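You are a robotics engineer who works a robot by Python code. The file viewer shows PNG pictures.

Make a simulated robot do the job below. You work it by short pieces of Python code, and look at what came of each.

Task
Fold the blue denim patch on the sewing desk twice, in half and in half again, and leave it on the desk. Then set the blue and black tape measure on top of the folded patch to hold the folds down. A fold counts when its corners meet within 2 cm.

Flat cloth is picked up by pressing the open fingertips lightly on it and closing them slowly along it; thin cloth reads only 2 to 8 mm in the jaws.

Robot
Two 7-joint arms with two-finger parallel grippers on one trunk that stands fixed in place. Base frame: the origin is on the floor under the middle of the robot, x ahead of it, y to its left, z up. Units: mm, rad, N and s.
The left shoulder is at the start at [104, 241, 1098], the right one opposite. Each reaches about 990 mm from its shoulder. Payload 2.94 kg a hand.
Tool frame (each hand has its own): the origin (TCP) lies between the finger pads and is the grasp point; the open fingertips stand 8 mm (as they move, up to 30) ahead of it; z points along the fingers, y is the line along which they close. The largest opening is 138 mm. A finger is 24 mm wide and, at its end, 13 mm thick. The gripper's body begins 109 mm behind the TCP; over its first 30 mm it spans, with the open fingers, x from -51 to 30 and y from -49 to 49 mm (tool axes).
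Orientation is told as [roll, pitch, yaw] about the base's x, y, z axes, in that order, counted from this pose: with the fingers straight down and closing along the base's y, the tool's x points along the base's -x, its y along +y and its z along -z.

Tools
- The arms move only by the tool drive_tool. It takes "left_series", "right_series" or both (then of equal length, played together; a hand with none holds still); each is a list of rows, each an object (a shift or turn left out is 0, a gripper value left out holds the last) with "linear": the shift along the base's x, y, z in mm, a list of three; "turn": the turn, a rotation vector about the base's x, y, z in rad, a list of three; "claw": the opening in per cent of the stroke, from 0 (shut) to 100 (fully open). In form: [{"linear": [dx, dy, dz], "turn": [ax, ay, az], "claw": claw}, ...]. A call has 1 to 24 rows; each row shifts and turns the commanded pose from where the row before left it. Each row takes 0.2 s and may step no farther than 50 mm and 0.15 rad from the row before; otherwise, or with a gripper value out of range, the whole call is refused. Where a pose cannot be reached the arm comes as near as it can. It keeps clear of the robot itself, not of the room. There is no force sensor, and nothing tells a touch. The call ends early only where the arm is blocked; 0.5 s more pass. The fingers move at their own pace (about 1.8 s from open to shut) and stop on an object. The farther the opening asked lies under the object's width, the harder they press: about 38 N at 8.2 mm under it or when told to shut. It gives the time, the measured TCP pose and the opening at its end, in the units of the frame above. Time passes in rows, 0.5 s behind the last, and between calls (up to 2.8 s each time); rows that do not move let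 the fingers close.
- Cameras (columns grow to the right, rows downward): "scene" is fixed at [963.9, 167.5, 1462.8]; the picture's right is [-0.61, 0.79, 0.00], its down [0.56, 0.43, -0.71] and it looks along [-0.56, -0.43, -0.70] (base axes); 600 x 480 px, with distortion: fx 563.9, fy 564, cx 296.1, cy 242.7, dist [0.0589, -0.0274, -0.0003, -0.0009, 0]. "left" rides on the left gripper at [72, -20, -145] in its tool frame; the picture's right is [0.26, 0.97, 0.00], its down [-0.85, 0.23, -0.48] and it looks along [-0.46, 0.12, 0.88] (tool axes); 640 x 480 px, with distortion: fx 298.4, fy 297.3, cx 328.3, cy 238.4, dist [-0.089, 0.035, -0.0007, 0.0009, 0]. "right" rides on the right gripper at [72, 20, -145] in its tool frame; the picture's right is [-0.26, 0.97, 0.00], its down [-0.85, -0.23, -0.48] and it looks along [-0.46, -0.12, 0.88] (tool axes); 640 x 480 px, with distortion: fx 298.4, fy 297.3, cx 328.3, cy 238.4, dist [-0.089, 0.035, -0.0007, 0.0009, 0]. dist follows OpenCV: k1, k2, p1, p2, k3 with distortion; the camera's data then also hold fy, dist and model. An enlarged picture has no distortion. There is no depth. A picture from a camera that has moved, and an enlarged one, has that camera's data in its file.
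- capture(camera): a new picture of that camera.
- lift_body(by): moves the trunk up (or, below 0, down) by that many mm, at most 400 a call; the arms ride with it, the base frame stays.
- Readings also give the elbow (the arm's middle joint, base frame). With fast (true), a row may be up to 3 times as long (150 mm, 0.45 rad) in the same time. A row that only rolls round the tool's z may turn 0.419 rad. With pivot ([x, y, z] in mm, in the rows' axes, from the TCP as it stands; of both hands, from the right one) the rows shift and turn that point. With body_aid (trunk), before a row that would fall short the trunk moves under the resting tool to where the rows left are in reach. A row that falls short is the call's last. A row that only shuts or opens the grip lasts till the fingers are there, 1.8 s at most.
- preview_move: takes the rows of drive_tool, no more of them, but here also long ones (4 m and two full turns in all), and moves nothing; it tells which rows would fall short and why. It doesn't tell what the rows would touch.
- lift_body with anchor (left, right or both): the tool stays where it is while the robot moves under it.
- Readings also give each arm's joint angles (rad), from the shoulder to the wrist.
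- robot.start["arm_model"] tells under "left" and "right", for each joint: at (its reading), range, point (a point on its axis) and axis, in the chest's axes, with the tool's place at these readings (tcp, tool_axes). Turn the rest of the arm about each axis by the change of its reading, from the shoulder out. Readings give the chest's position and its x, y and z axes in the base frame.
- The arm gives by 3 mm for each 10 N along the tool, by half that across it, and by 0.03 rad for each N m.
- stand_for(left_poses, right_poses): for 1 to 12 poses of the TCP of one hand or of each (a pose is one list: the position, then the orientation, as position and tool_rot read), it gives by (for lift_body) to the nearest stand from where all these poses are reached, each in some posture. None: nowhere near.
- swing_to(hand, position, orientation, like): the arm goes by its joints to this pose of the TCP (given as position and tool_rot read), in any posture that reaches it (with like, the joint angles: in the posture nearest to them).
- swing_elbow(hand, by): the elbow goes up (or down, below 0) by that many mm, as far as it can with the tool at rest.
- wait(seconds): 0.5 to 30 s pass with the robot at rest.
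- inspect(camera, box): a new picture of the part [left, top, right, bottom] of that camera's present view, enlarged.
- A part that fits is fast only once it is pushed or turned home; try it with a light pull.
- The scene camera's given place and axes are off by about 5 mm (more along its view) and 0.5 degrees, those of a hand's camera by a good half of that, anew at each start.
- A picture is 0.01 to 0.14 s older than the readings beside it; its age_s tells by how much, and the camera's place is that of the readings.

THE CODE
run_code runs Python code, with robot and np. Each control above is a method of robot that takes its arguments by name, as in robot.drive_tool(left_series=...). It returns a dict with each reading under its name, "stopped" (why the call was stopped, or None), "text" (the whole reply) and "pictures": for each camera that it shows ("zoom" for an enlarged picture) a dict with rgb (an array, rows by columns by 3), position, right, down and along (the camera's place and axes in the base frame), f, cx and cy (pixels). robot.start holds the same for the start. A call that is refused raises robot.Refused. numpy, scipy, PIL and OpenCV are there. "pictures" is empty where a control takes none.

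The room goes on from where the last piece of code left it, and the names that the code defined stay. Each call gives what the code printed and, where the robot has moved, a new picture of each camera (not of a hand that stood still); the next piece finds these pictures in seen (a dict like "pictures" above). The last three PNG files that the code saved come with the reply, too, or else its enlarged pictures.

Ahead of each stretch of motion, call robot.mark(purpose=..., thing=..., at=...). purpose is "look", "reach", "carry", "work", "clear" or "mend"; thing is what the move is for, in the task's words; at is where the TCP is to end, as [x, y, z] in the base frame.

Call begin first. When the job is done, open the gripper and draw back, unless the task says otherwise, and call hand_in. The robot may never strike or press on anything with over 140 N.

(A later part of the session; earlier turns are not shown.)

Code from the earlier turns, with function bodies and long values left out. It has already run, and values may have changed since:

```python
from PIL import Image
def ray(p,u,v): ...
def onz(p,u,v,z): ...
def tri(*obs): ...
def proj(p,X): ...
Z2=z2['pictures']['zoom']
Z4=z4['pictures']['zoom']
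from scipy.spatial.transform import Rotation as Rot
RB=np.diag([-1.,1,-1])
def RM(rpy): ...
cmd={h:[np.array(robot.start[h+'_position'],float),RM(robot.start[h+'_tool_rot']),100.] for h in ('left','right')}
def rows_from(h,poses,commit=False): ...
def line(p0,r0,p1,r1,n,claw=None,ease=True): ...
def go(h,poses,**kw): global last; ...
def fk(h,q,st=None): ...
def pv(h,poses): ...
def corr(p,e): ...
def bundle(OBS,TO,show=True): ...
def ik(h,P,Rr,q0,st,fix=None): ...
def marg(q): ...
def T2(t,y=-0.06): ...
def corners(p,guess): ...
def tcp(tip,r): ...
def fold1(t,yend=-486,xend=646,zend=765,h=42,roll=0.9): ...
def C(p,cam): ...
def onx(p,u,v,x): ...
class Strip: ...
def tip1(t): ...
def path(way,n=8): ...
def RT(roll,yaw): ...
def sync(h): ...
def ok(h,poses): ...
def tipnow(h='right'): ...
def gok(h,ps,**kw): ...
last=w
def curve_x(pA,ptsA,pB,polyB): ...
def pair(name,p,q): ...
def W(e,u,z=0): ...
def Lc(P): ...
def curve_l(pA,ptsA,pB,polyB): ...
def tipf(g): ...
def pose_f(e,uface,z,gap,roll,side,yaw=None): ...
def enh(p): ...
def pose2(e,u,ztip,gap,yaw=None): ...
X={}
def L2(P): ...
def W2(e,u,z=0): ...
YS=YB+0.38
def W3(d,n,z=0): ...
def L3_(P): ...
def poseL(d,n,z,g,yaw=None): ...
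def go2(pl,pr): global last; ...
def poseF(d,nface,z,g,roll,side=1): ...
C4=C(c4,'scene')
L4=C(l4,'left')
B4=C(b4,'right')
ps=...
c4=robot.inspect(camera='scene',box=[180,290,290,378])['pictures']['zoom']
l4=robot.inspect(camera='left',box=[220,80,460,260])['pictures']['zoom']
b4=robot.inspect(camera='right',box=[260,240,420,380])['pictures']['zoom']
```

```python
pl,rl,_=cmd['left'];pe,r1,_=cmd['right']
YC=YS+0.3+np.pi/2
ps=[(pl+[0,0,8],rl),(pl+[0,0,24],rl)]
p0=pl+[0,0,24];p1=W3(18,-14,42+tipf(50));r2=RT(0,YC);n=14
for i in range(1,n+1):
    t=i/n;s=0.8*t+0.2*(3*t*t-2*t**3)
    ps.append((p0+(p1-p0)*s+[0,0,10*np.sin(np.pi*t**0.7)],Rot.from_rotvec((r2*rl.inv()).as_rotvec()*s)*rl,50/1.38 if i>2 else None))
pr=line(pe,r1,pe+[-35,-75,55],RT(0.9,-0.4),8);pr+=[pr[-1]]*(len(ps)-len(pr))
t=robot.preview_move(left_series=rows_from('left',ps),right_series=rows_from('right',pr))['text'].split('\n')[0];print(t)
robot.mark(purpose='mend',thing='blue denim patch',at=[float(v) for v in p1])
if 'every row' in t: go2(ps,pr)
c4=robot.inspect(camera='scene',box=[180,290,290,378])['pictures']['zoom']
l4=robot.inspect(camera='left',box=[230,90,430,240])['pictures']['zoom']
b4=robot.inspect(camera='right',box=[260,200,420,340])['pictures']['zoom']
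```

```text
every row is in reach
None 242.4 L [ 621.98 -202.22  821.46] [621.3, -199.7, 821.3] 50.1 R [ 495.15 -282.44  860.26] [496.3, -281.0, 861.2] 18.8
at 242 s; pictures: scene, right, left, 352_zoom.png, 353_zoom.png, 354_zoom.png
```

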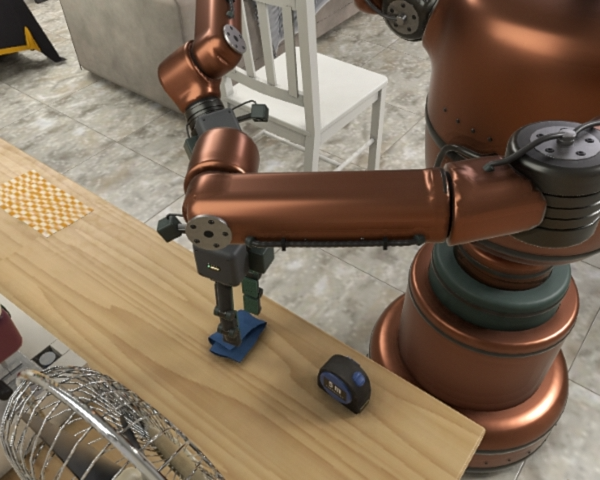

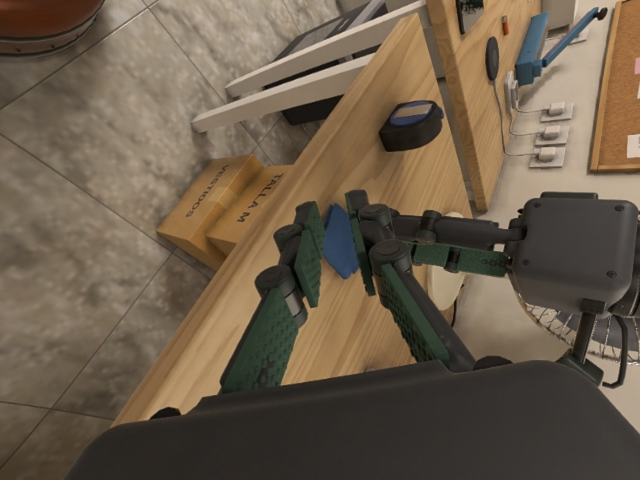

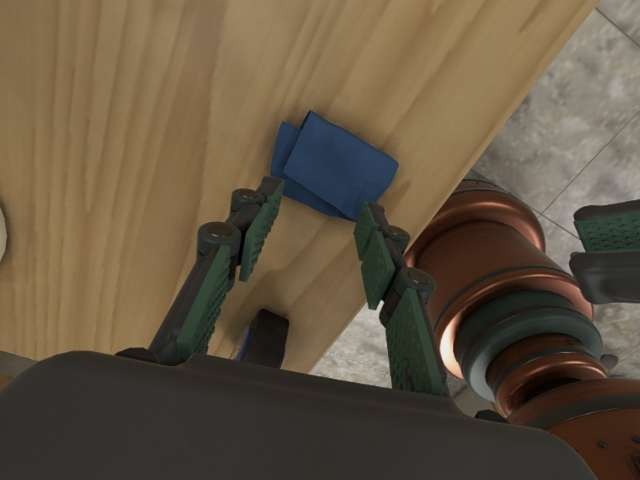

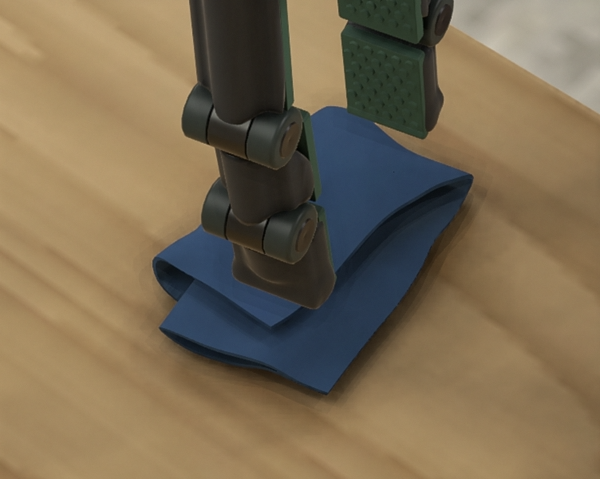

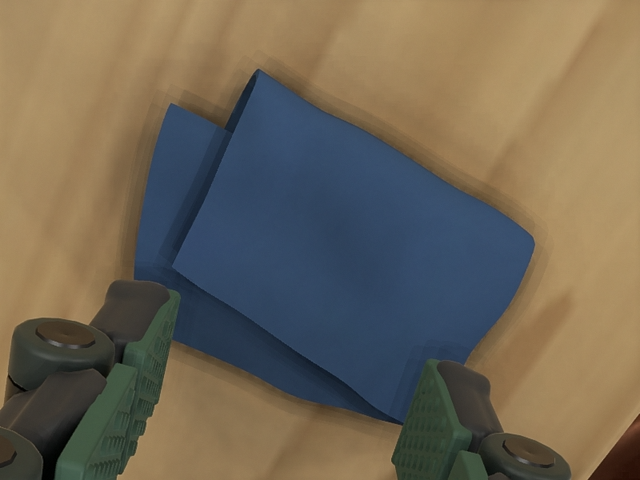

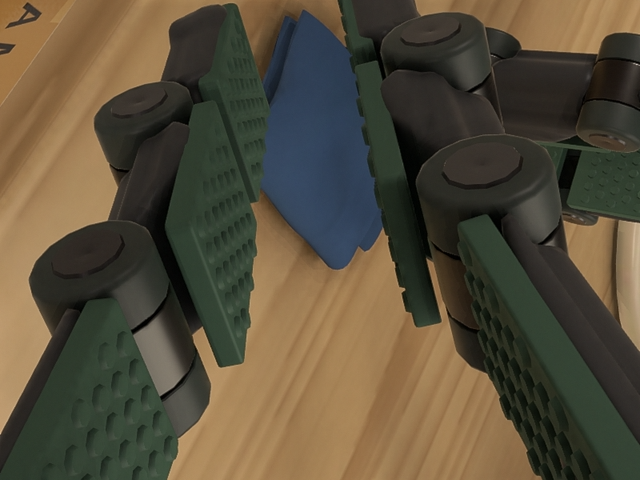

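```python
C4=C(c4,'scene');L4=C(l4,'left');B4=C(b4,'right')
for nme,ob in [('C',[(L4,172,267),(C4,272,327)]),('inner crease end',[(L4,171,103),(C4,160,330)]),('outer fold end',[(L4,259,69),(C4,153,263)]),('tube end up',[(B4,304,10),(C4,472,175)]),('apex',[(L4,534,240),(C4,328,107)])]:
    X[nme],er=tri(*ob);print(nme,L3_(X[nme]),er)
print('inner corners',L3_(onz(C4,328,393,753)),L3_(onz(C4,328,393,757)))
print('outer fold',[L3_(onz(L4,*q,760)) for q in [(259,69),(340,120),(440,178),(534,240)]])
print('outer side',[L3_(onz(L4,*q,764)) for q in [(172,267),(250,318),(330,373),(400,421)]])
print('front side',[L3_(onz(L4,*q,755)) for q in [(172,340),(250,372),(310,402),(400,424)]])
print('tube',[L3_(onz(L4,*q,760)) for q in [(534,245),(505,305),(467,360)]])
print('inner open edge',[L3_(onz(L4,*q,757)) for q in [(171,103),(150,170),(134,275)]])
```

```text
C [ 48.2  -11.27  17.  ] [1.0, 1.0]
inner crease end [ 64.93 -38.96   7.57] [0.9, 0.9]
outer fold end [ 52.6  -54.86  10.8 ] [1.0, 1.0]
tube end up [-28.21  -7.28  12.18] [1.0, 1.0]
apex [-17.67 -57.73   9.42] [1.5, 1.5]
inner corners [46.17  7.91  3.  ] [47.81  9.99  7.  ]
outer fold [array([ 53.49, -55.29,  10.  ]), array([ 34.14, -55.98,  10.  ]), array([  9.53, -57.72,  10.  ]), array([-15.98, -58.15,  10.  ])]
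outer side [array([ 49.06, -10.75,  14.  ]), array([28.52, -9.91, 14.  ]), array([ 5.89, -8.44, 14.  ]), array([-15.05,  -7.1 ,  14.  ])]
front side [array([40.45,  7.9 ,  5.  ]), array([20.44,  4.92,  5.  ]), array([3.78, 3.78, 5.  ]), array([-18.54,  -3.31,   5.  ])]
tube [array([-16.69, -57.28,  10.  ]), array([-19.83, -42.86,  10.  ]), array([-20.6 , -27.35,  10.  ])]
inner open edge [array([ 65.78, -39.34,   7.  ]), array([ 63.17, -24.83,   7.  ]), array([55.42, -2.12,  7.  ])]
at 242 s; pictures: none, as the robot has not moved
```

```python
YD=YS-0.12+np.pi/2
def poseG(d,n,z,g,roll,claw=True):
    r=RT(roll,YD);M=r.as_matrix()@RB
    P_=W3(d,n,z)-tipf(g)*M[:,2]+g/2*M[:,1]
    return (P_,r,g/1.38) if claw else (P_,r)
pl,rl,_=cmd['left'];pt=poseG(55.5,-26,27,62,0.035)
ps=line(pl,rl,pt[0],pt[1],4,claw=62/1.38)
ps+=[poseG(55.5,-26,z,62,0.035,False) for z in (16,7,0)]
robot.mark(purpose='work',thing='blue denim patch',at=[float(v) for v in ps[-1][0]])
gok('left',ps);print(last['time_s'],L3_(last['left_position']),L3_(cmd['left'][0]))
c3=robot.inspect(camera='scene',box=[180,290,290,378])['pictures']['zoom']
l3=robot.inspect(camera='left',box=[220,110,440,275])['pictures']['zoom']
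pair('pressed.png',l3,c3)
ps=[poseG(55.5,-26,0,g,0.035) for g in (65.7,69.4,73)]
gok('left',ps);print(last['time_s'],L3_(last['left_position']),L3_(cmd['left'][0]))
c4=robot.inspect(camera='scene',box=[180,290,290,378])['pictures']['zoom']
l4=robot.inspect(camera='left',box=[220,110,440,275])['pictures']['zoom']
Image.fromarray(l4['rgb']).save('l4.png');Image.fromarray(c4['rgb']).save('c4.png')
```

```text
stopped None | cmd [ 629.1  -211.16  779.55] [0.035, -0.0, 1.381] | meas [628.9, -210.2, 781.7] [0.035, 0.0, 1.378] gap 62.1
244.4 [ 25.46 -21.47  31.7 ] [ 25.73 -22.41  29.55]
stopped None | cmd [ 623.66 -210.11  778.4 ] [0.035, -0.0, 1.381] | meas [624.0, -209.2, 780.6] [0.027, -0.002, 1.375] gap 72.9
245.3 [ 20.51 -20.82  30.6 ] [ 20.23 -21.75  28.4 ]
at 245 s; pictures: scene, left, pressed.png, l4.png, c4.png
```

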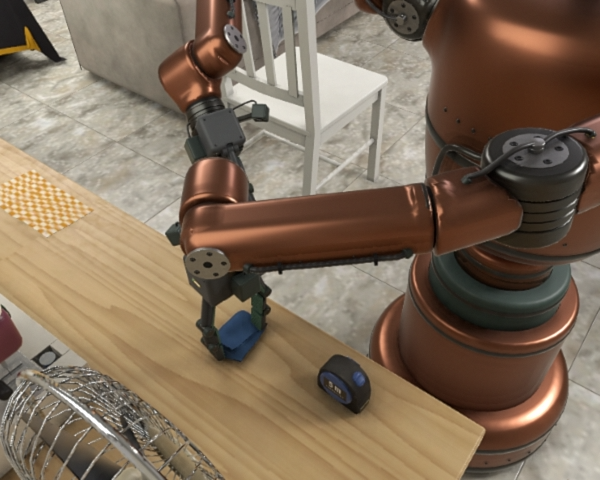

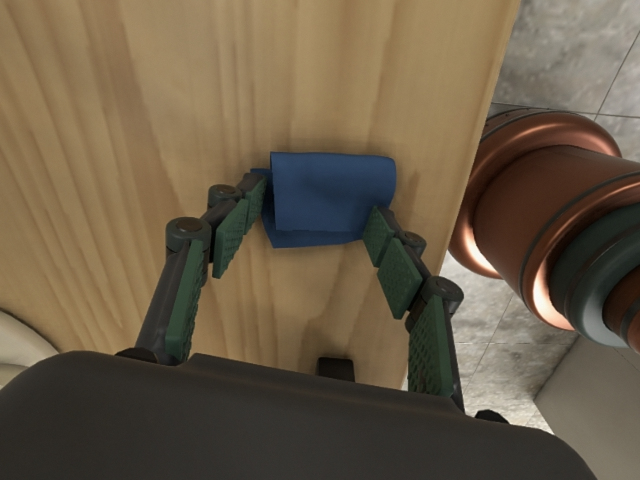

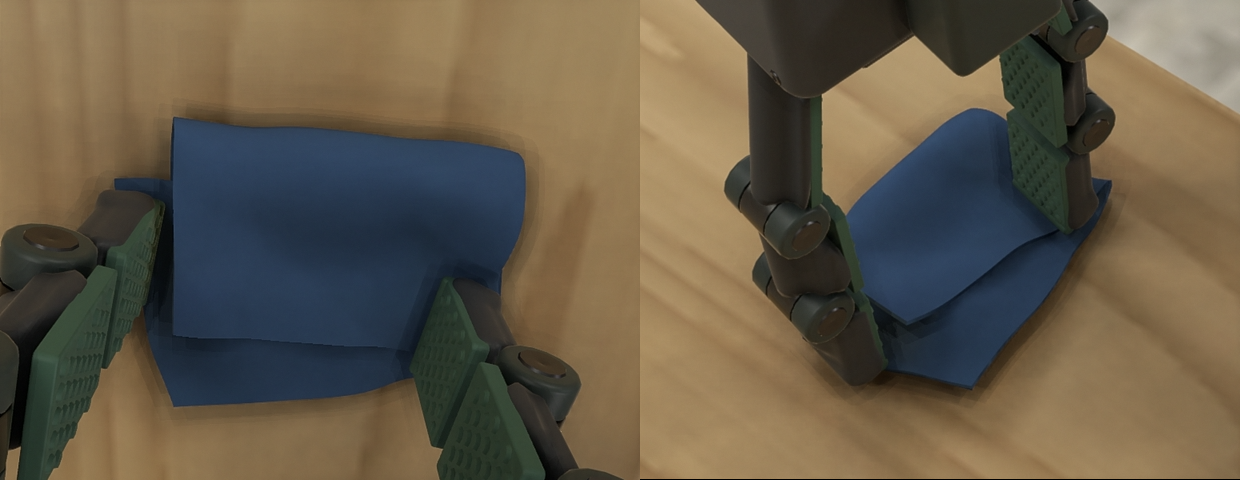

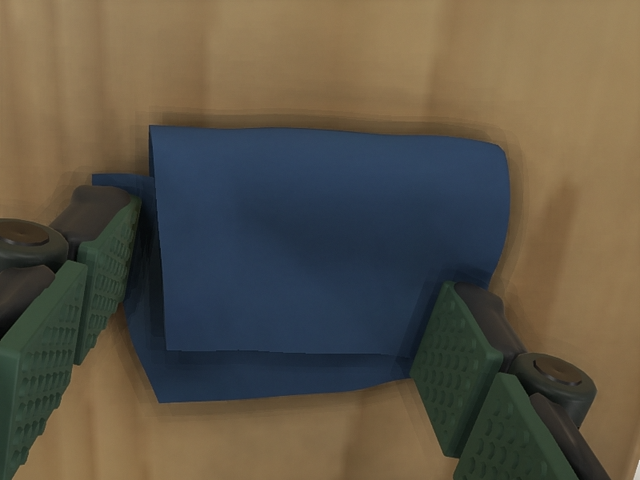

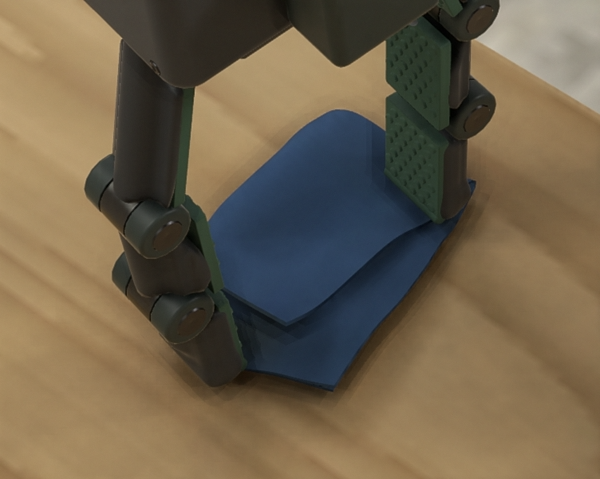

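```python
C4=C(c4,'scene');L4=C(l4,'left');C3=C(c3,'scene');L3=C(l3,'left')
for nme,ob in [('C0',[(L3,172,335),(C3,268,322)]),('D0',[(L3,174,406),(C3,335,386)]),('C',[(L4,166,350),(C4,287,323)]),('D',[(L4,159,402),(C4,335,387)])]:
    X[nme],er=tri(*ob);print(nme,L3_(X[nme]),er)
print(np.linalg.norm(X['C0']-X['D0']),np.linalg.norm(X['C']-X['D']))
print('tube end',L3_(onz(C3,471,182,755)),L3_(onz(C4,475,182,755)))
```

```text
C0 [ 48.79 -13.36  17.35] [1.9, 1.9]
D0 [47.63  9.77  8.11] [2.2, 2.2]
C [45.32 -9.27 17.21] [1.6, 1.6]
D [47.02  9.73  7.4 ] [1.7, 1.7]
24.933554403101123 21.45612683651613
tube end [-29.28 -10.45   5.  ] [-30.03  -9.6    5.  ]
at 245 s; pictures: none, as the robot has not moved
```

```python
TIP=28.5
pe,r1,_=cmd['right'];t0_=pe+TIP*(r1.as_matrix()@RB)[:,2]
YP=YS+0.07;rp=RT(0.95,YP)
t1=W3(37,-68,13);ctrl=W3(37,-95,45);n=9;pr=[]
for i in range(1,n+1):
    t=i/n;s=0.5*t+0.5*(3*t*t-2*t**3)
    r=Rot.from_rotvec((rp*r1.inv()).as_rotvec()*s)*r1
    pr.append((tcp((1-s)**2*t0_+2*s*(1-s)*ctrl+s*s*t1,r),r,0))
pr+=[(tcp(W3(37,nn,12),rp),rp) for nn in (-62,-57,-53,-49,-46)]
ps=[poseG(55.5,-26,0,g,0.025) for g in (77,81,86,91,96)]
ps+=[ps[-1][:2]]*(len(pr)-len(ps))
t=robot.preview_move(left_series=rows_from('left',ps),right_series=rows_from('right',pr))['text'].split('\n')[0];print(t)
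robot.mark(purpose='mend',thing='blue denim patch',at=[float(v) for v in pr[-1][0]])
if 'every row' in t: go2(ps,pr)
print(L3_(tipnow()))
c4=robot.inspect(camera='scene',box=[180,290,290,378])['pictures']['zoom']
l4=robot.inspect(camera='left',box=[200,110,420,275])['pictures']['zoom']
b4=robot.inspect(camera='right',box=[240,100,440,300])['pictures']['zoom']
```

```text
every row is in reach
None 248.4 L [ 611.98 -207.86  774.02] [612.5, -206.5, 776.9] 95.9 R [ 638.69 -258.66  778.58] [638.6, -257.9, 778.1] 0.2
[ 36.84 -45.22  11.57]
at 248 s; pictures: scene, right, left, 367_zoom.png, 368_zoom.png, 369_zoom.png
```

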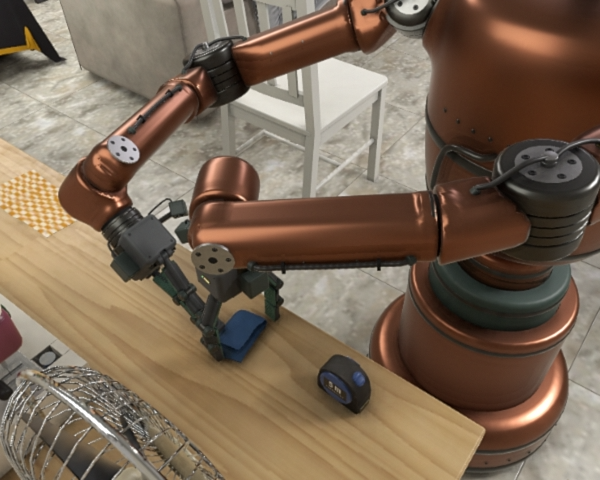

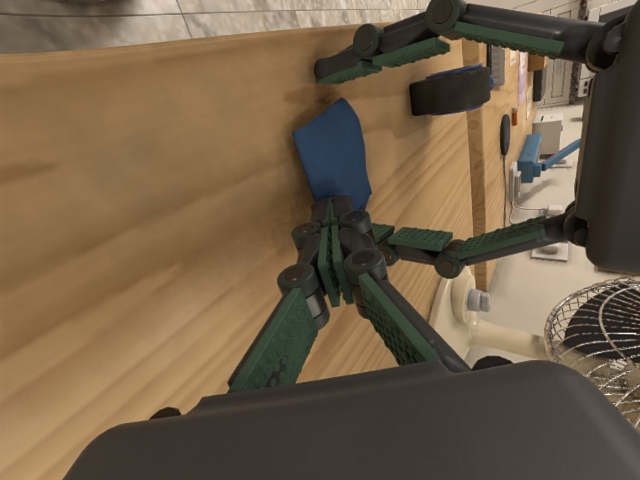

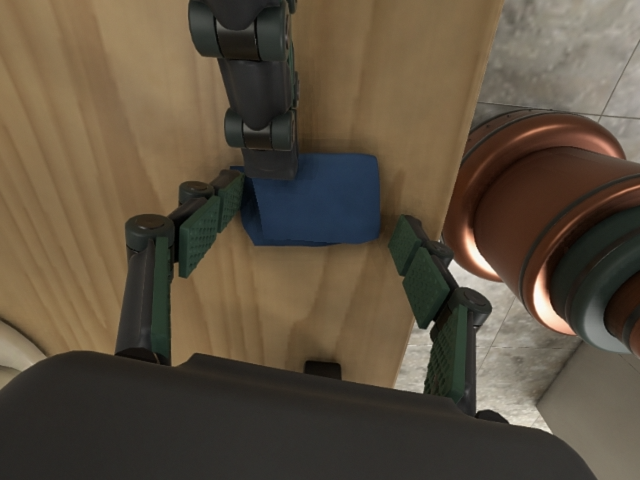

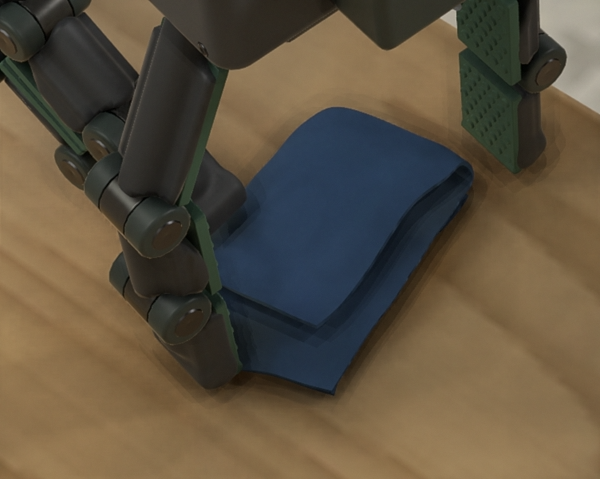

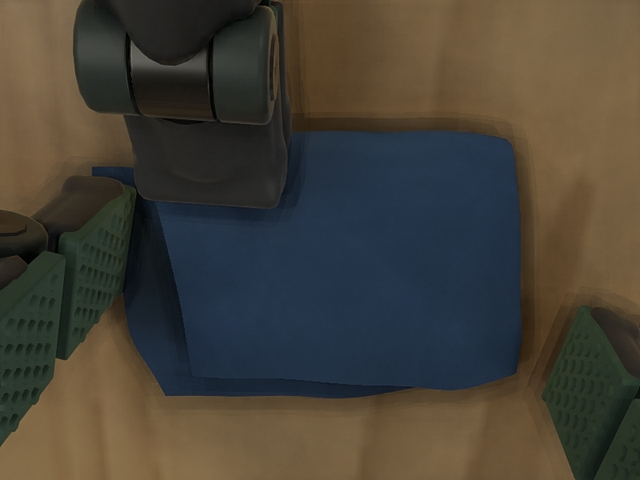

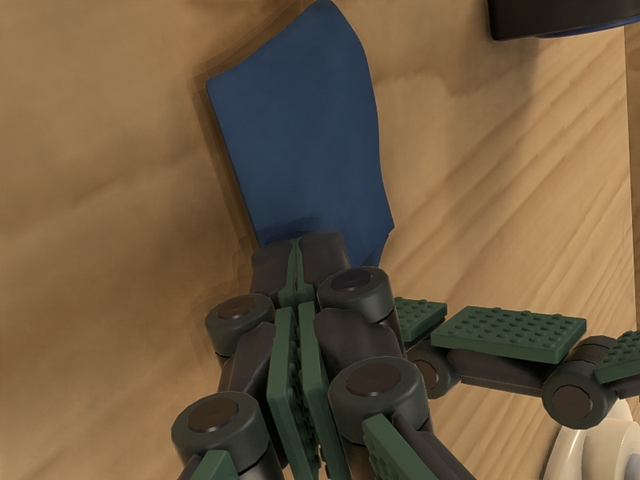

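```python
C4=C(c4,'scene');L4=C(l4,'left');B4=C(b4,'right')
for nme,ob in [('C',[(L4,191,376),(C4,318,326)]),('C3',[(L4,191,376),(C4,318,326),(B4,390,232)]),('D',[(L4,166,395),(C4,335,388)]),('apex',[(L4,512,140),(B4,207,82)]),('tube end',[(L4,518,373),(C4,472,168)])]:
    X[nme],er=tri(*ob);print(nme,L3_(X[nme]),er)
print(np.linalg.norm(X['C']-X['D']))
print('outer fold',[L3_(onz(L4,*q,758)) for q in [(295,132),(380,133),(470,132)]])
c5=robot.inspect(camera='scene',box=[218,312,278,366])['pictures']['zoom']
```

```text
C [40.26 -3.17 15.98] [2.0, 2.0]
C3 [40.07 -3.24 15.44] [2.1, 1.9, 0.4]
D [46.99  8.64  5.59] [2.3, 2.3]
apex [-17.33 -59.35   7.95] [1.7, 1.7]
tube end [-29.   -10.82  10.13] [1.3, 1.3]
17.109113730224376
outer fold [array([ 25.74, -55.63,   8.  ]), array([  9.64, -57.73,   8.  ]), array([ -7.4 , -60.34,   8.  ])]
at 248 s; pictures: 371_zoom.png
```

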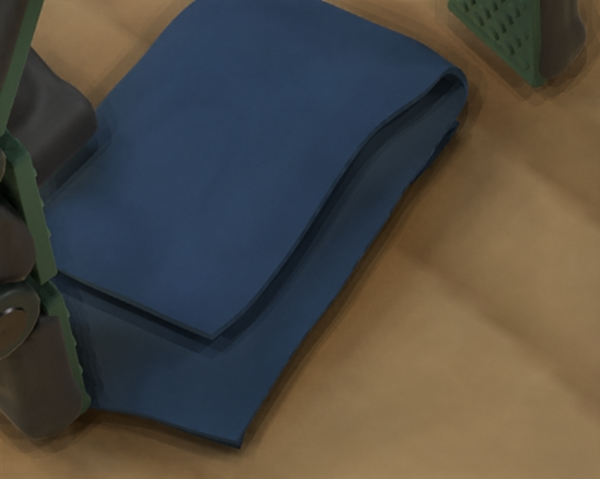

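```python
pr=[(tcp(W3(37,nn,z),rp),rp) for nn,z in [(-44,14.5),(-41.5,15),(-41,10.5),(-41,10.5),(-41,10.5),(-43,20),(-52,33),(-68,48)]]
pend=np.array([520,-345,880.]);rend=RT(0.75,-0.1)
pr+=line(pr[-1][0],rp,pend,rend,6)
robot.mark(purpose='work',thing='blue denim patch',at=[float(v) for v in pr[2][0]])
gok('right',pr[:5]);print(L3_(tipnow()))
l3=robot.inspect(camera='left',box=[200,110,420,275])['pictures']['zoom']
robot.mark(purpose='clear',thing='blue denim patch',at=[float(v) for v in pr[7][0]])
gok('right',pr[5:8]);print(L3_(tipnow()))
c4=robot.inspect(camera='scene',box=[180,290,290,378])['pictures']['zoom']
l4=robot.inspect(camera='left',box=[200,110,420,275])['pictures']['zoom']
```

```text
stopped None | cmd [ 639.04 -253.67  777.08] [0.95, 0.0, 0.0] | meas [637.8, -254.7, 777.4] [0.953, 0.0, 0.0] gap 0.2
[ 35.83 -42.07  10.89]
stopped None | cmd [ 637.15 -280.6   814.58] [0.95, 0.0, 0.0] | meas [638.4, -280.3, 815.2] [0.951, -0.002, 0.0] gap 0.2
[ 38.25 -67.59  48.65]
at 251 s; pictures: scene, right, 374_zoom.png, 377_zoom.png, 378_zoom.png
```

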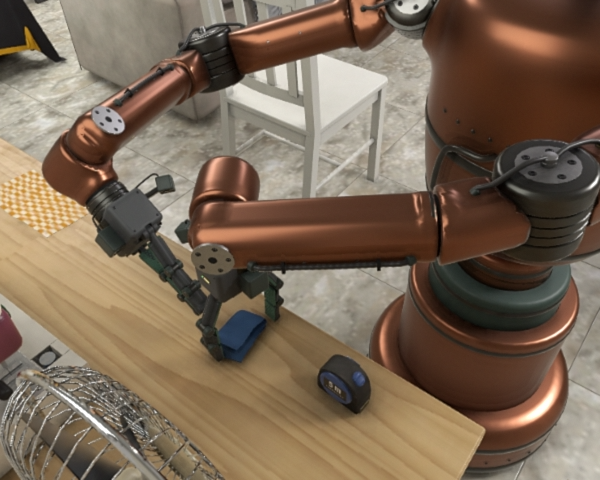

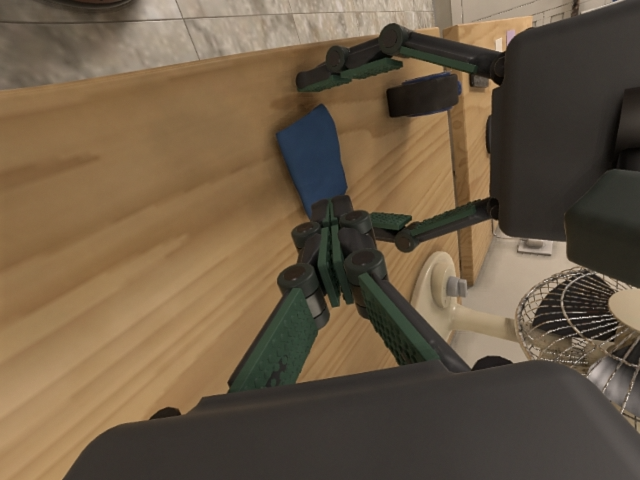

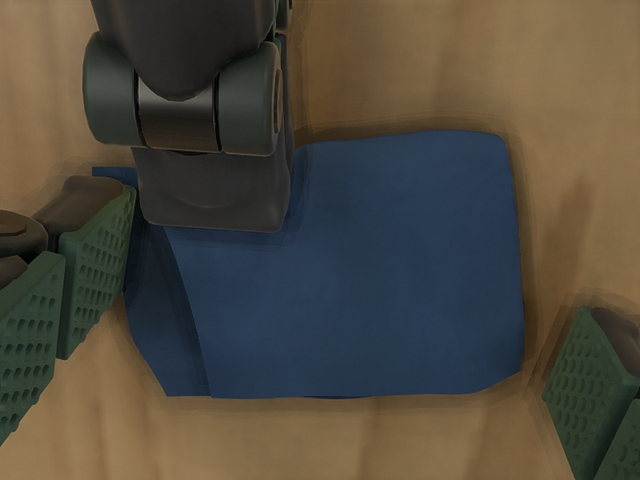

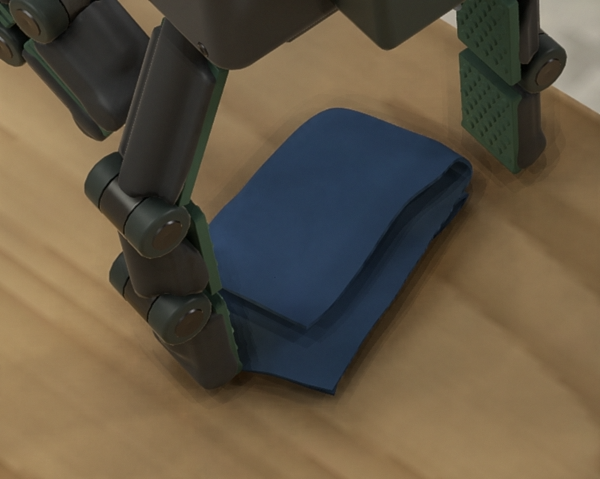

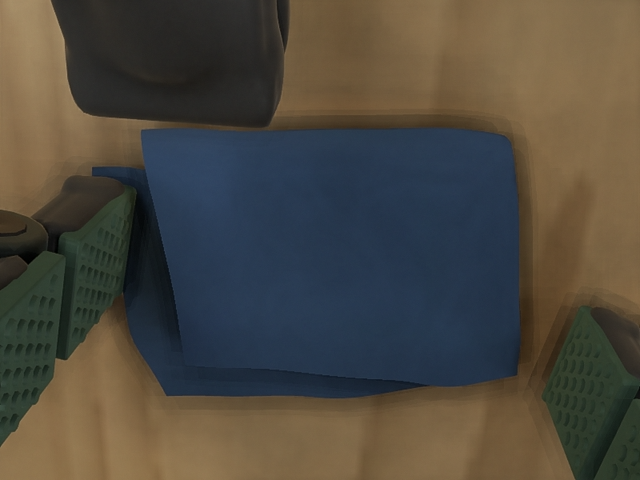

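```python
C4=C(c4,'scene');L4=C(l4,'left')
for nme,ob in [('C',[(L4,183,365),(C4,306,329)]),('D',[(L4,166,395),(C4,335,388)])]:
    X[nme],er=tri(*ob);print(nme,L3_(X[nme]),er)
print(np.linalg.norm(X['C']-X['D']))
print('outer fold',[L3_(onz(L4,*q,759)) for q in [(141,129),(250,130),(380,127),(505,133)]])
c5=robot.inspect(camera='scene',box=[218,312,278,366])['pictures']['zoom']
b5=robot.inspect(camera='right',box=[260,90,400,240])['pictures']['zoom']
```

```text
C [42.46 -5.24 15.23] [1.7, 1.7]
D [47.04  8.66  5.65] [2.3, 2.3]
17.493505599735148
outer fold [array([ 54.61, -52.27,   9.  ]), array([ 34.25, -54.98,   9.  ]), array([  9.95, -58.99,   9.  ]), array([-13.8 , -61.24,   9.  ])]
at 251 s; pictures: 380_zoom.png, 381_zoom.png
```

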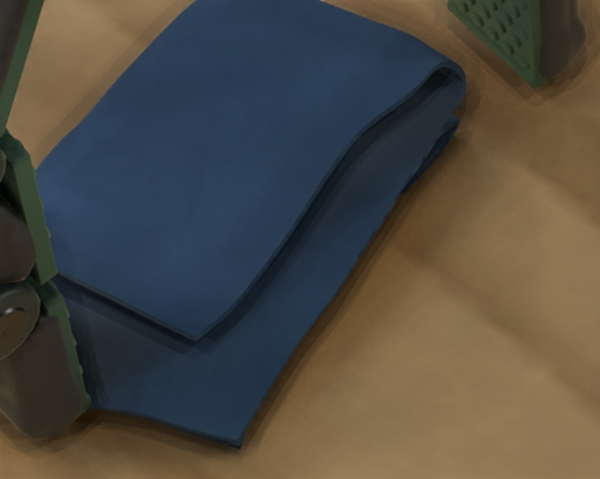

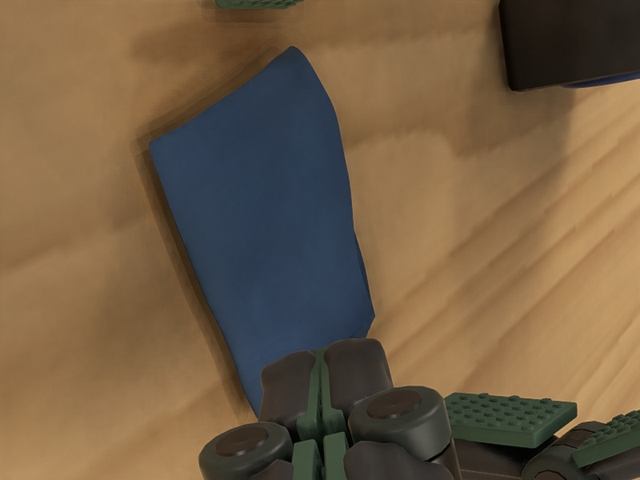

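```python
pl,rl,_=cmd['left']
ps=[(pl+[0,0,9],rl),(pl+[1,0,26],rl),(pl+[1,4,48],rl),(pl+[0,12,70],rl)]
robot.mark(purpose='clear',thing='blue denim patch',at=[float(v) for v in ps[-1][0]])
gok('left',ps)
robot.wait(seconds=0.5)
c4=robot.inspect(camera='scene',box=[195,300,280,368])['pictures']['zoom']
l4=robot.inspect(camera='left',box=[245,85,405,205])['pictures']['zoom']
t4=robot.inspect(camera='scene',box=[300,340,390,422])['pictures']['zoom']
```

```text
stopped None | cmd [ 611.98 -195.86  844.02] [0.025, -0.0, 1.381] | meas [611.7, -193.1, 844.6] [0.024, 0.001, 1.378] gap 95.7
at 252 s; pictures: scene, left, 385_zoom.png, 386_zoom.png, 387_zoom.png
```

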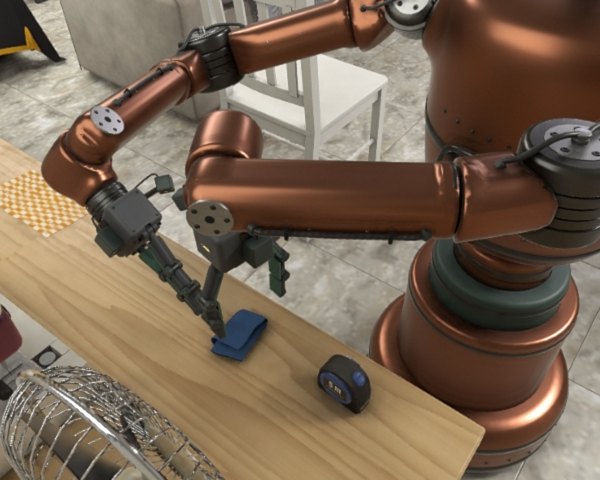

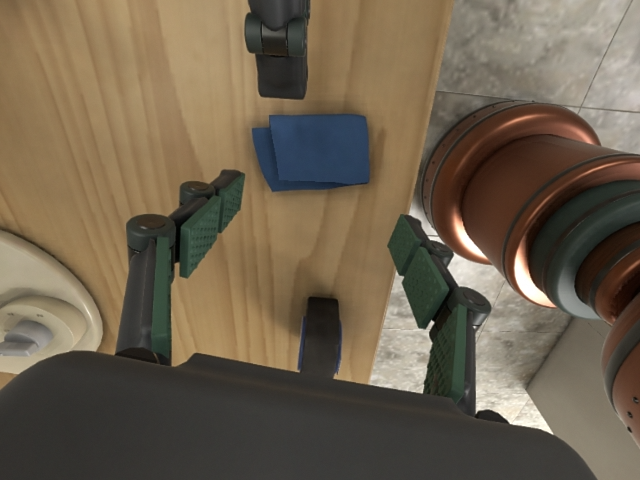

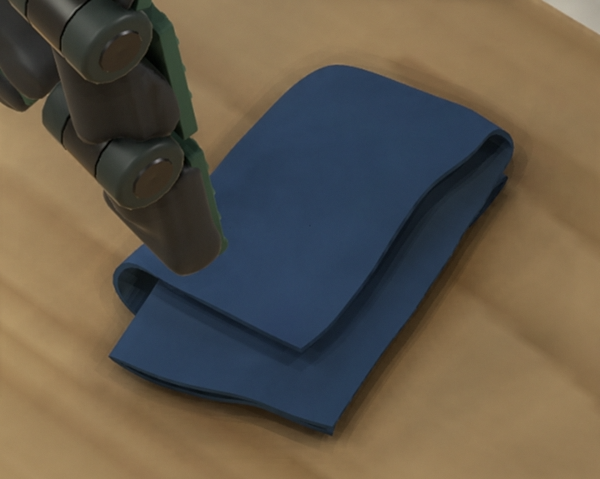

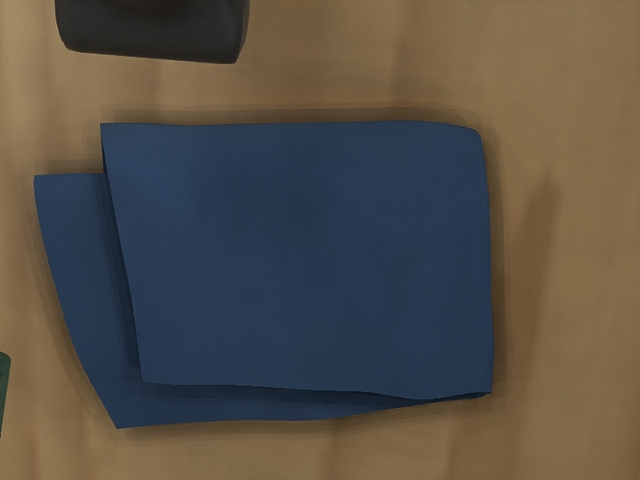

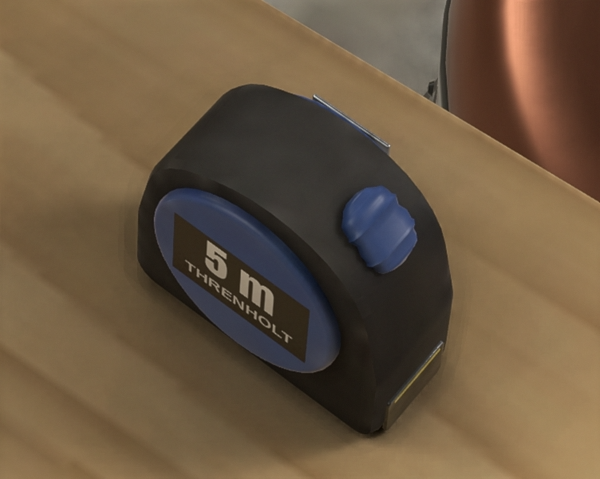

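```python
C4=C(c4,'scene');L4=C(l4,'left');T4=C(t4,'scene')
for nme,ob in [('C',[(L4,142,382),(C4,302,348)]),('D',[(L4,117,428),(C4,333,428)]),('inner crease end',[(L4,34,176),(C4,110,356)]),('outer fold end',[(L4,100,124),(C4,113,278)]),('apex',[(L4,480,130),(C4,325,67)]),('tube end',[(L4,492,390),(C4,513,145)])]:
    X[nme],er=tri(*ob);print(nme,L3_(X[nme]),X[nme],er)
print(np.linalg.norm(X['C']-X['D']))
c5=robot.inspect(camera='scene',box=[208,335,248,367])['pictures']['zoom']
l5=robot.inspect(camera='left',box=[260,285,385,385])['pictures']['zoom']
Z4c=C(Z4,'left');Z2c=C(Z2,'scene')
print('base',[onz(Z4c,*q,750) for q in [(185,97),(455,172)]],[onz(T4,*q,750) for q in [(372,436),(141,270),(440,368)]])
print('clip',tri((Z2c,312,115),(Z4c,276,254)),tri((Z2c,381,162),(Z4c,372,279)),'button',tri((Z2c,372,232),(Z4c,392,368)))
```

```text
C [39.39 -4.01 16.11] [ 644.01 -193.76  766.11] [1.1, 1.1]
D [44.96  9.89  6.72] [ 650.54 -180.28  756.72] [1.0, 1.0]
inner crease end [ 63.31 -38.44   6.65] [ 665.47 -229.77  756.65] [1.1, 1.1]
outer fold end [ 50.91 -50.07  10.73] [ 652.28 -240.51  760.73] [0.9, 0.9]
apex [-19.87 -58.56   7.41] [ 581.08 -244.03  757.41] [1.5, 1.5]
tube end [-31.56 -10.3    9.5 ] [ 572.8  -195.07  759.5 ] [0.6, 0.6]
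17.668535434261692
base [array([585.73, -67.63, 750.  ]), array([589.05,   0.61, 750.  ])] [array([615.97,  -1.14, 750.  ]), array([613.09, -69.49, 750.  ]), array([591.57,   2.13, 750.  ])]
clip (array([582.18, -44.38, 810.06]), [0.1, 0.1]) (array([583.19, -23.  , 809.85]), [0.1, 0.1]) button (array([602.94, -13.03, 812.63]), [0.0, 0.0])
at 252 s; pictures: 389_zoom.png, 390_zoom.png
```

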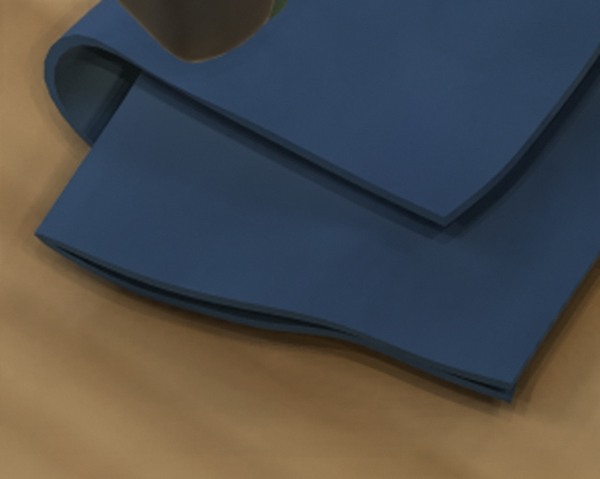

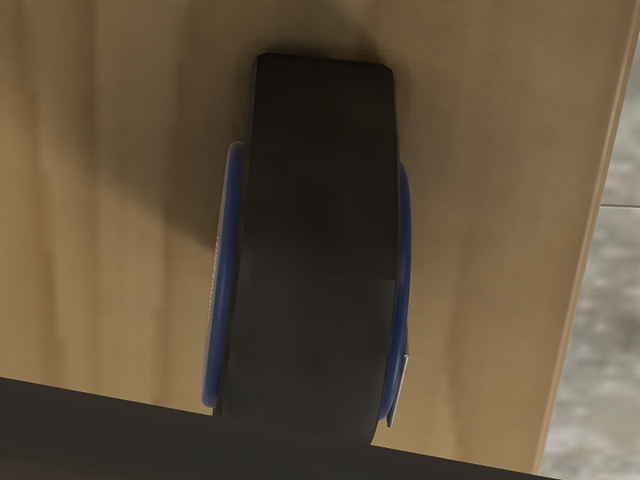

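```python
YT=np.pi/2-0.045;rt=RT(0,YT)
pl,rl,_=cmd['left'];pe,r1,_=cmd['right']
pg=np.array([600.5,-36,802.]);ctrl=np.array([601,-60,850.]);n=10;ps=[]
for i in range(1,n+1):
    t=i/n;s=0.4*t+0.6*(3*t*t-2*t**3)
    ps.append(((1-s)**2*pl+2*s*(1-s)*ctrl+s*s*pg,Rot.from_rotvec((rt*rl.inv()).as_rotvec()*min(1,s*1.5))*rl,(96+(62-96)*s)/1.38))
pr=line(pe,r1,[500,-420,930],RT(0.25,0),n)
pr=[(q[0]+[0,0,15*np.sin(np.pi*(i+1)/n)],q[1],None if i<2 else 100) for i,q in enumerate(pr)]
t=robot.preview_move(left_series=rows_from('left',ps),right_series=rows_from('right',pr))['text'].split('\n')[0];print(t)
robot.mark(purpose='reach',thing='blue and black tape measure',at=[float(v) for v in pg])
if 'every row' in t: go2(ps,pr)
t4=robot.inspect(camera='scene',box=[280,310,410,430])['pictures']['zoom']
l4=robot.inspect(camera='left',box=[200,110,460,330])['pictures']['zoom']
```

```text
every row is in reach
None 254.8 L [600.5 -36.  802. ] [600.7, -34.4, 801.3] 61.9 R [ 500. -420.  930.] [502.0, -419.2, 928.6] 138.0
at 255 s; pictures: scene, right, left, 393_zoom.png, 394_zoom.png
```

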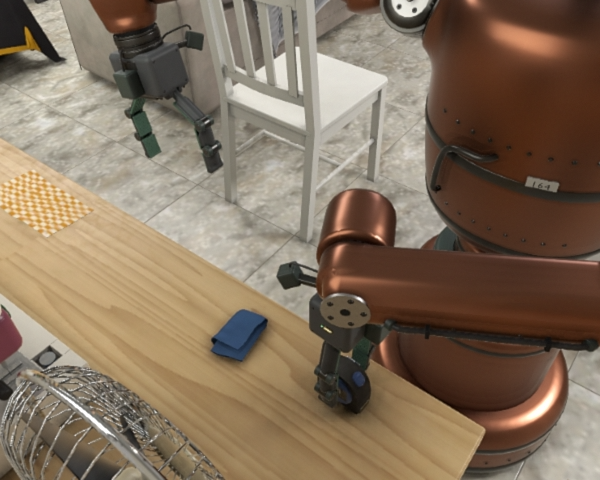

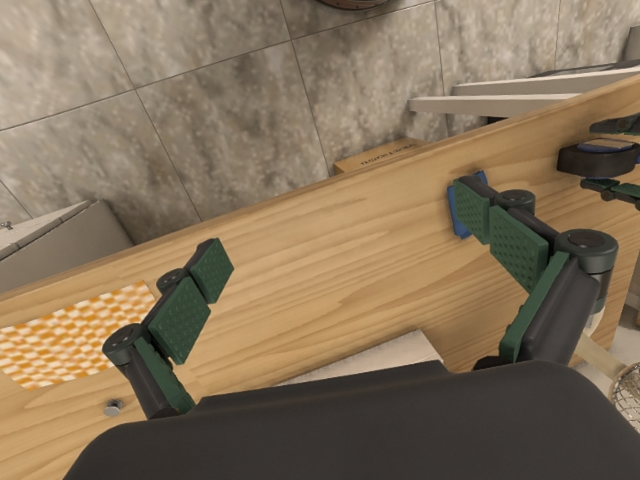

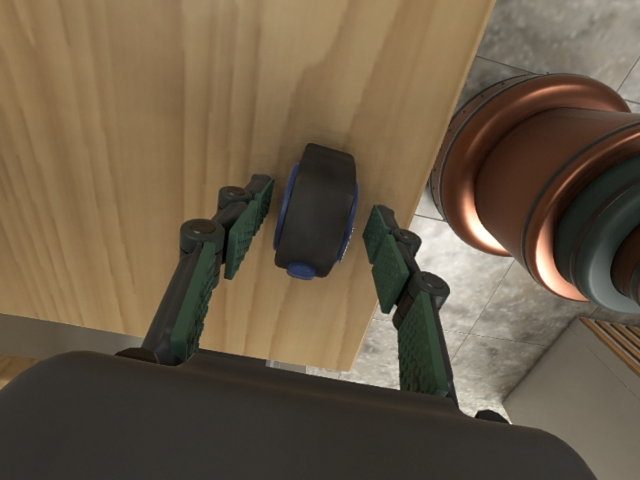

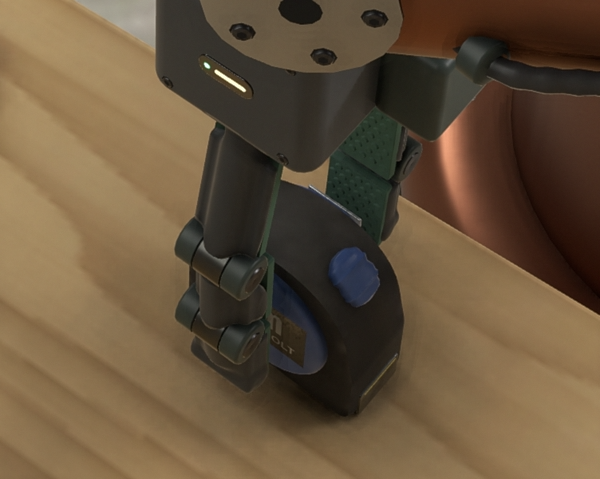

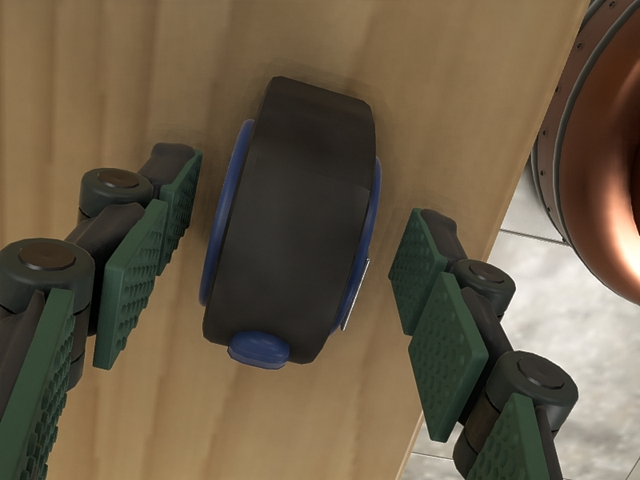

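```python
print(cmd['left'][0], cmd['left'][2])
a=robot.capture(camera='left'); b=robot.inspect(camera='scene',box=[170,240,400,420])
from PIL import Image
Image.fromarray(a['pictures']['left']['rgb']).save('l0.png')
Image.fromarray(b['pictures']['zoom']['rgb']).save('s0.png')
print(a['text'][:1500])
```

```text
[600.5 -36.  802. ] 44.92753623188406
taken
at 255 s; pictures: l0.png, s0.png
```

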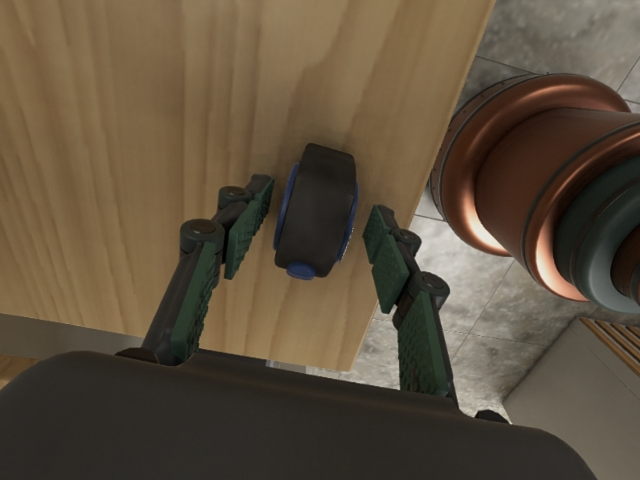

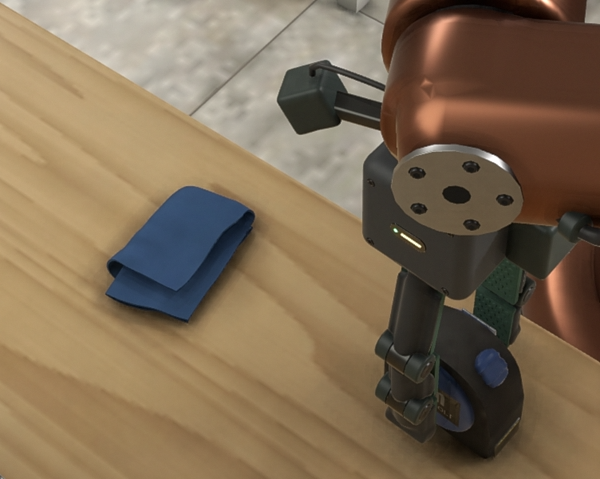

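```python
robot.mark(purpose='reach',thing='blue and black tape measure',at=[600.5,-36,802])
p,r,_=cmd['left']
go('left',[(p,r,19),(p,r,19)])
pT=W3(16,-25); print(pT)
RP=RT(0,0.05)
up=p+[0,0,40]
ps=line(p,r,up,r,2)+line(up,r,np.array([pT[0],pT[1],845]),RP,14)
print(ok('left',ps))
print(robot.preview_move(left_series=rows_from('left',ps+[(np.array([pT[0],pT[1],806]),RP)]))['text'])
b=robot.inspect(camera='scene',box=[280,300,400,420])
```

```text
stopped None | cmd [600.5 -36.  802. ] [0.0, 0.0, 1.526] | meas [600.7, -34.2, 801.7] [0.002, -0.002, 1.522] gap 31.9
[ 619.21 -213.06  750.  ]
True
every row is in reach
at 256 s; pictures: scene, left, 401_zoom.png
```

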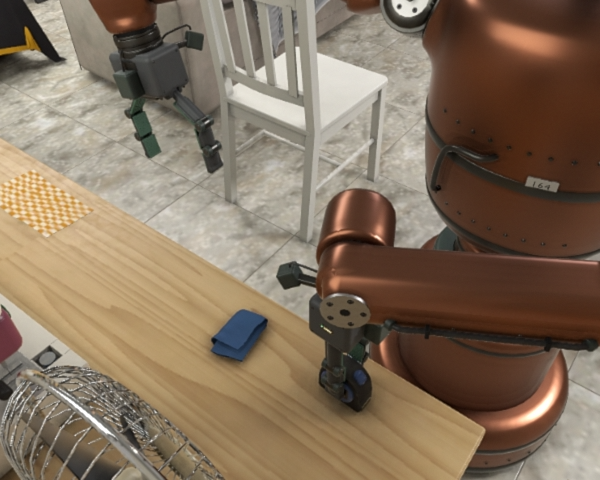

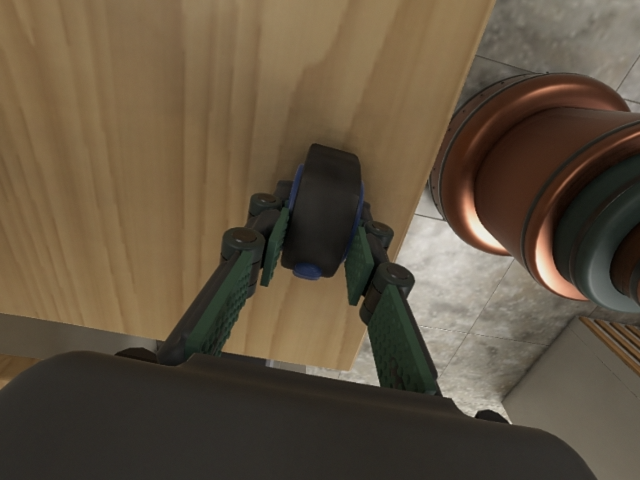

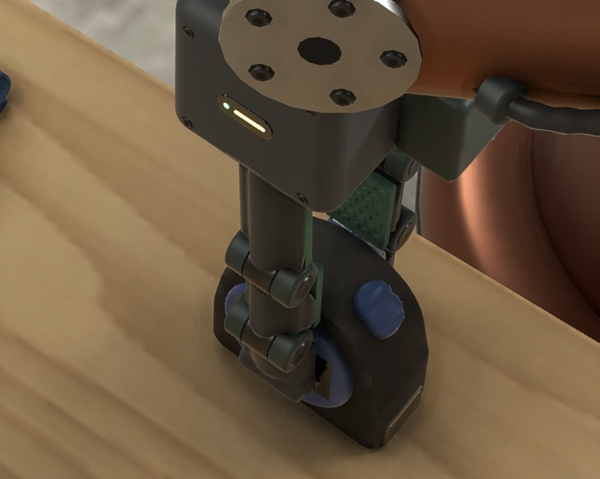

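```python
robot.mark(purpose='carry',thing='blue and black tape measure',at=[619,-215,807])
p,r,_=cmd['left']
RP=RT(0,0.05)
up=p+[0,-3,38]
hov=np.array([619,-219,836.])
ps=[(p+[0,0,14],r),(up,r)]
mid=line(up,r,hov,RP,14)
mid=[(q+[0,0,12*np.sin(np.pi*(i+1)/14)],R_,c) for i,(q,R_,c) in enumerate(mid)]
gok('left',ps+mid)
b=robot.inspect(camera='scene',box=[180,270,300,390])
```

```text
stopped None | cmd [ 619. -219.  836.] [0.0, 0.0, 0.05] | meas [617.4, -218.0, 835.2] [0.002, -0.003, 0.051] gap 25.7
at 260 s; pictures: scene, left, 405_zoom.png
```

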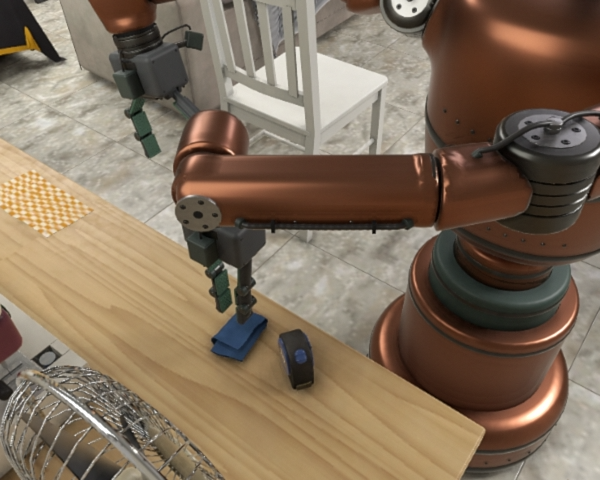

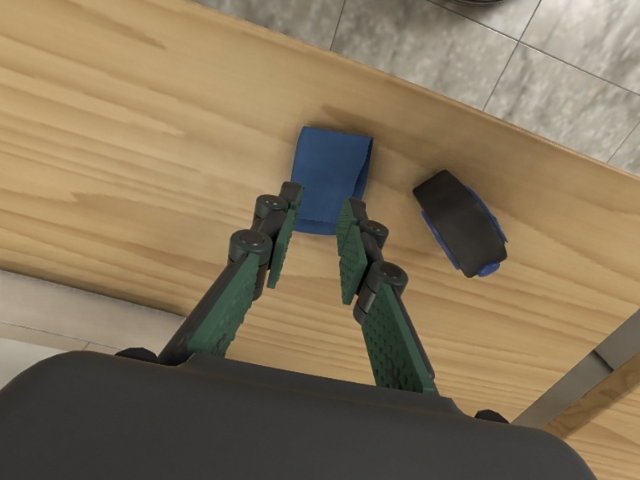

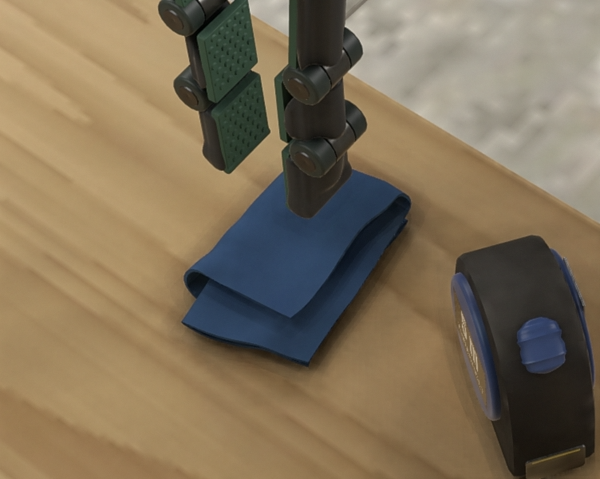

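```python
zl=robot.inspect(camera='left',box=[390,150,540,300])['pictures']['zoom']
zs=robot.inspect(camera='scene',box=[255,315,345,405])['pictures']['zoom']
for z in (zl,zs): print(z['rgb'].shape,z['f'],z['cx'],z['cy'],z['position'])
```

```text
(480, 640, 3) 913.0 -112.3 282.5 [ 546.3 -241.3  980.4]
(479, 600, 3) 3021.4 278.9 -387.1 [ 963.9  167.5 1462.8]
at 260 s; pictures: 407_zoom.png, 408_zoom.png
```

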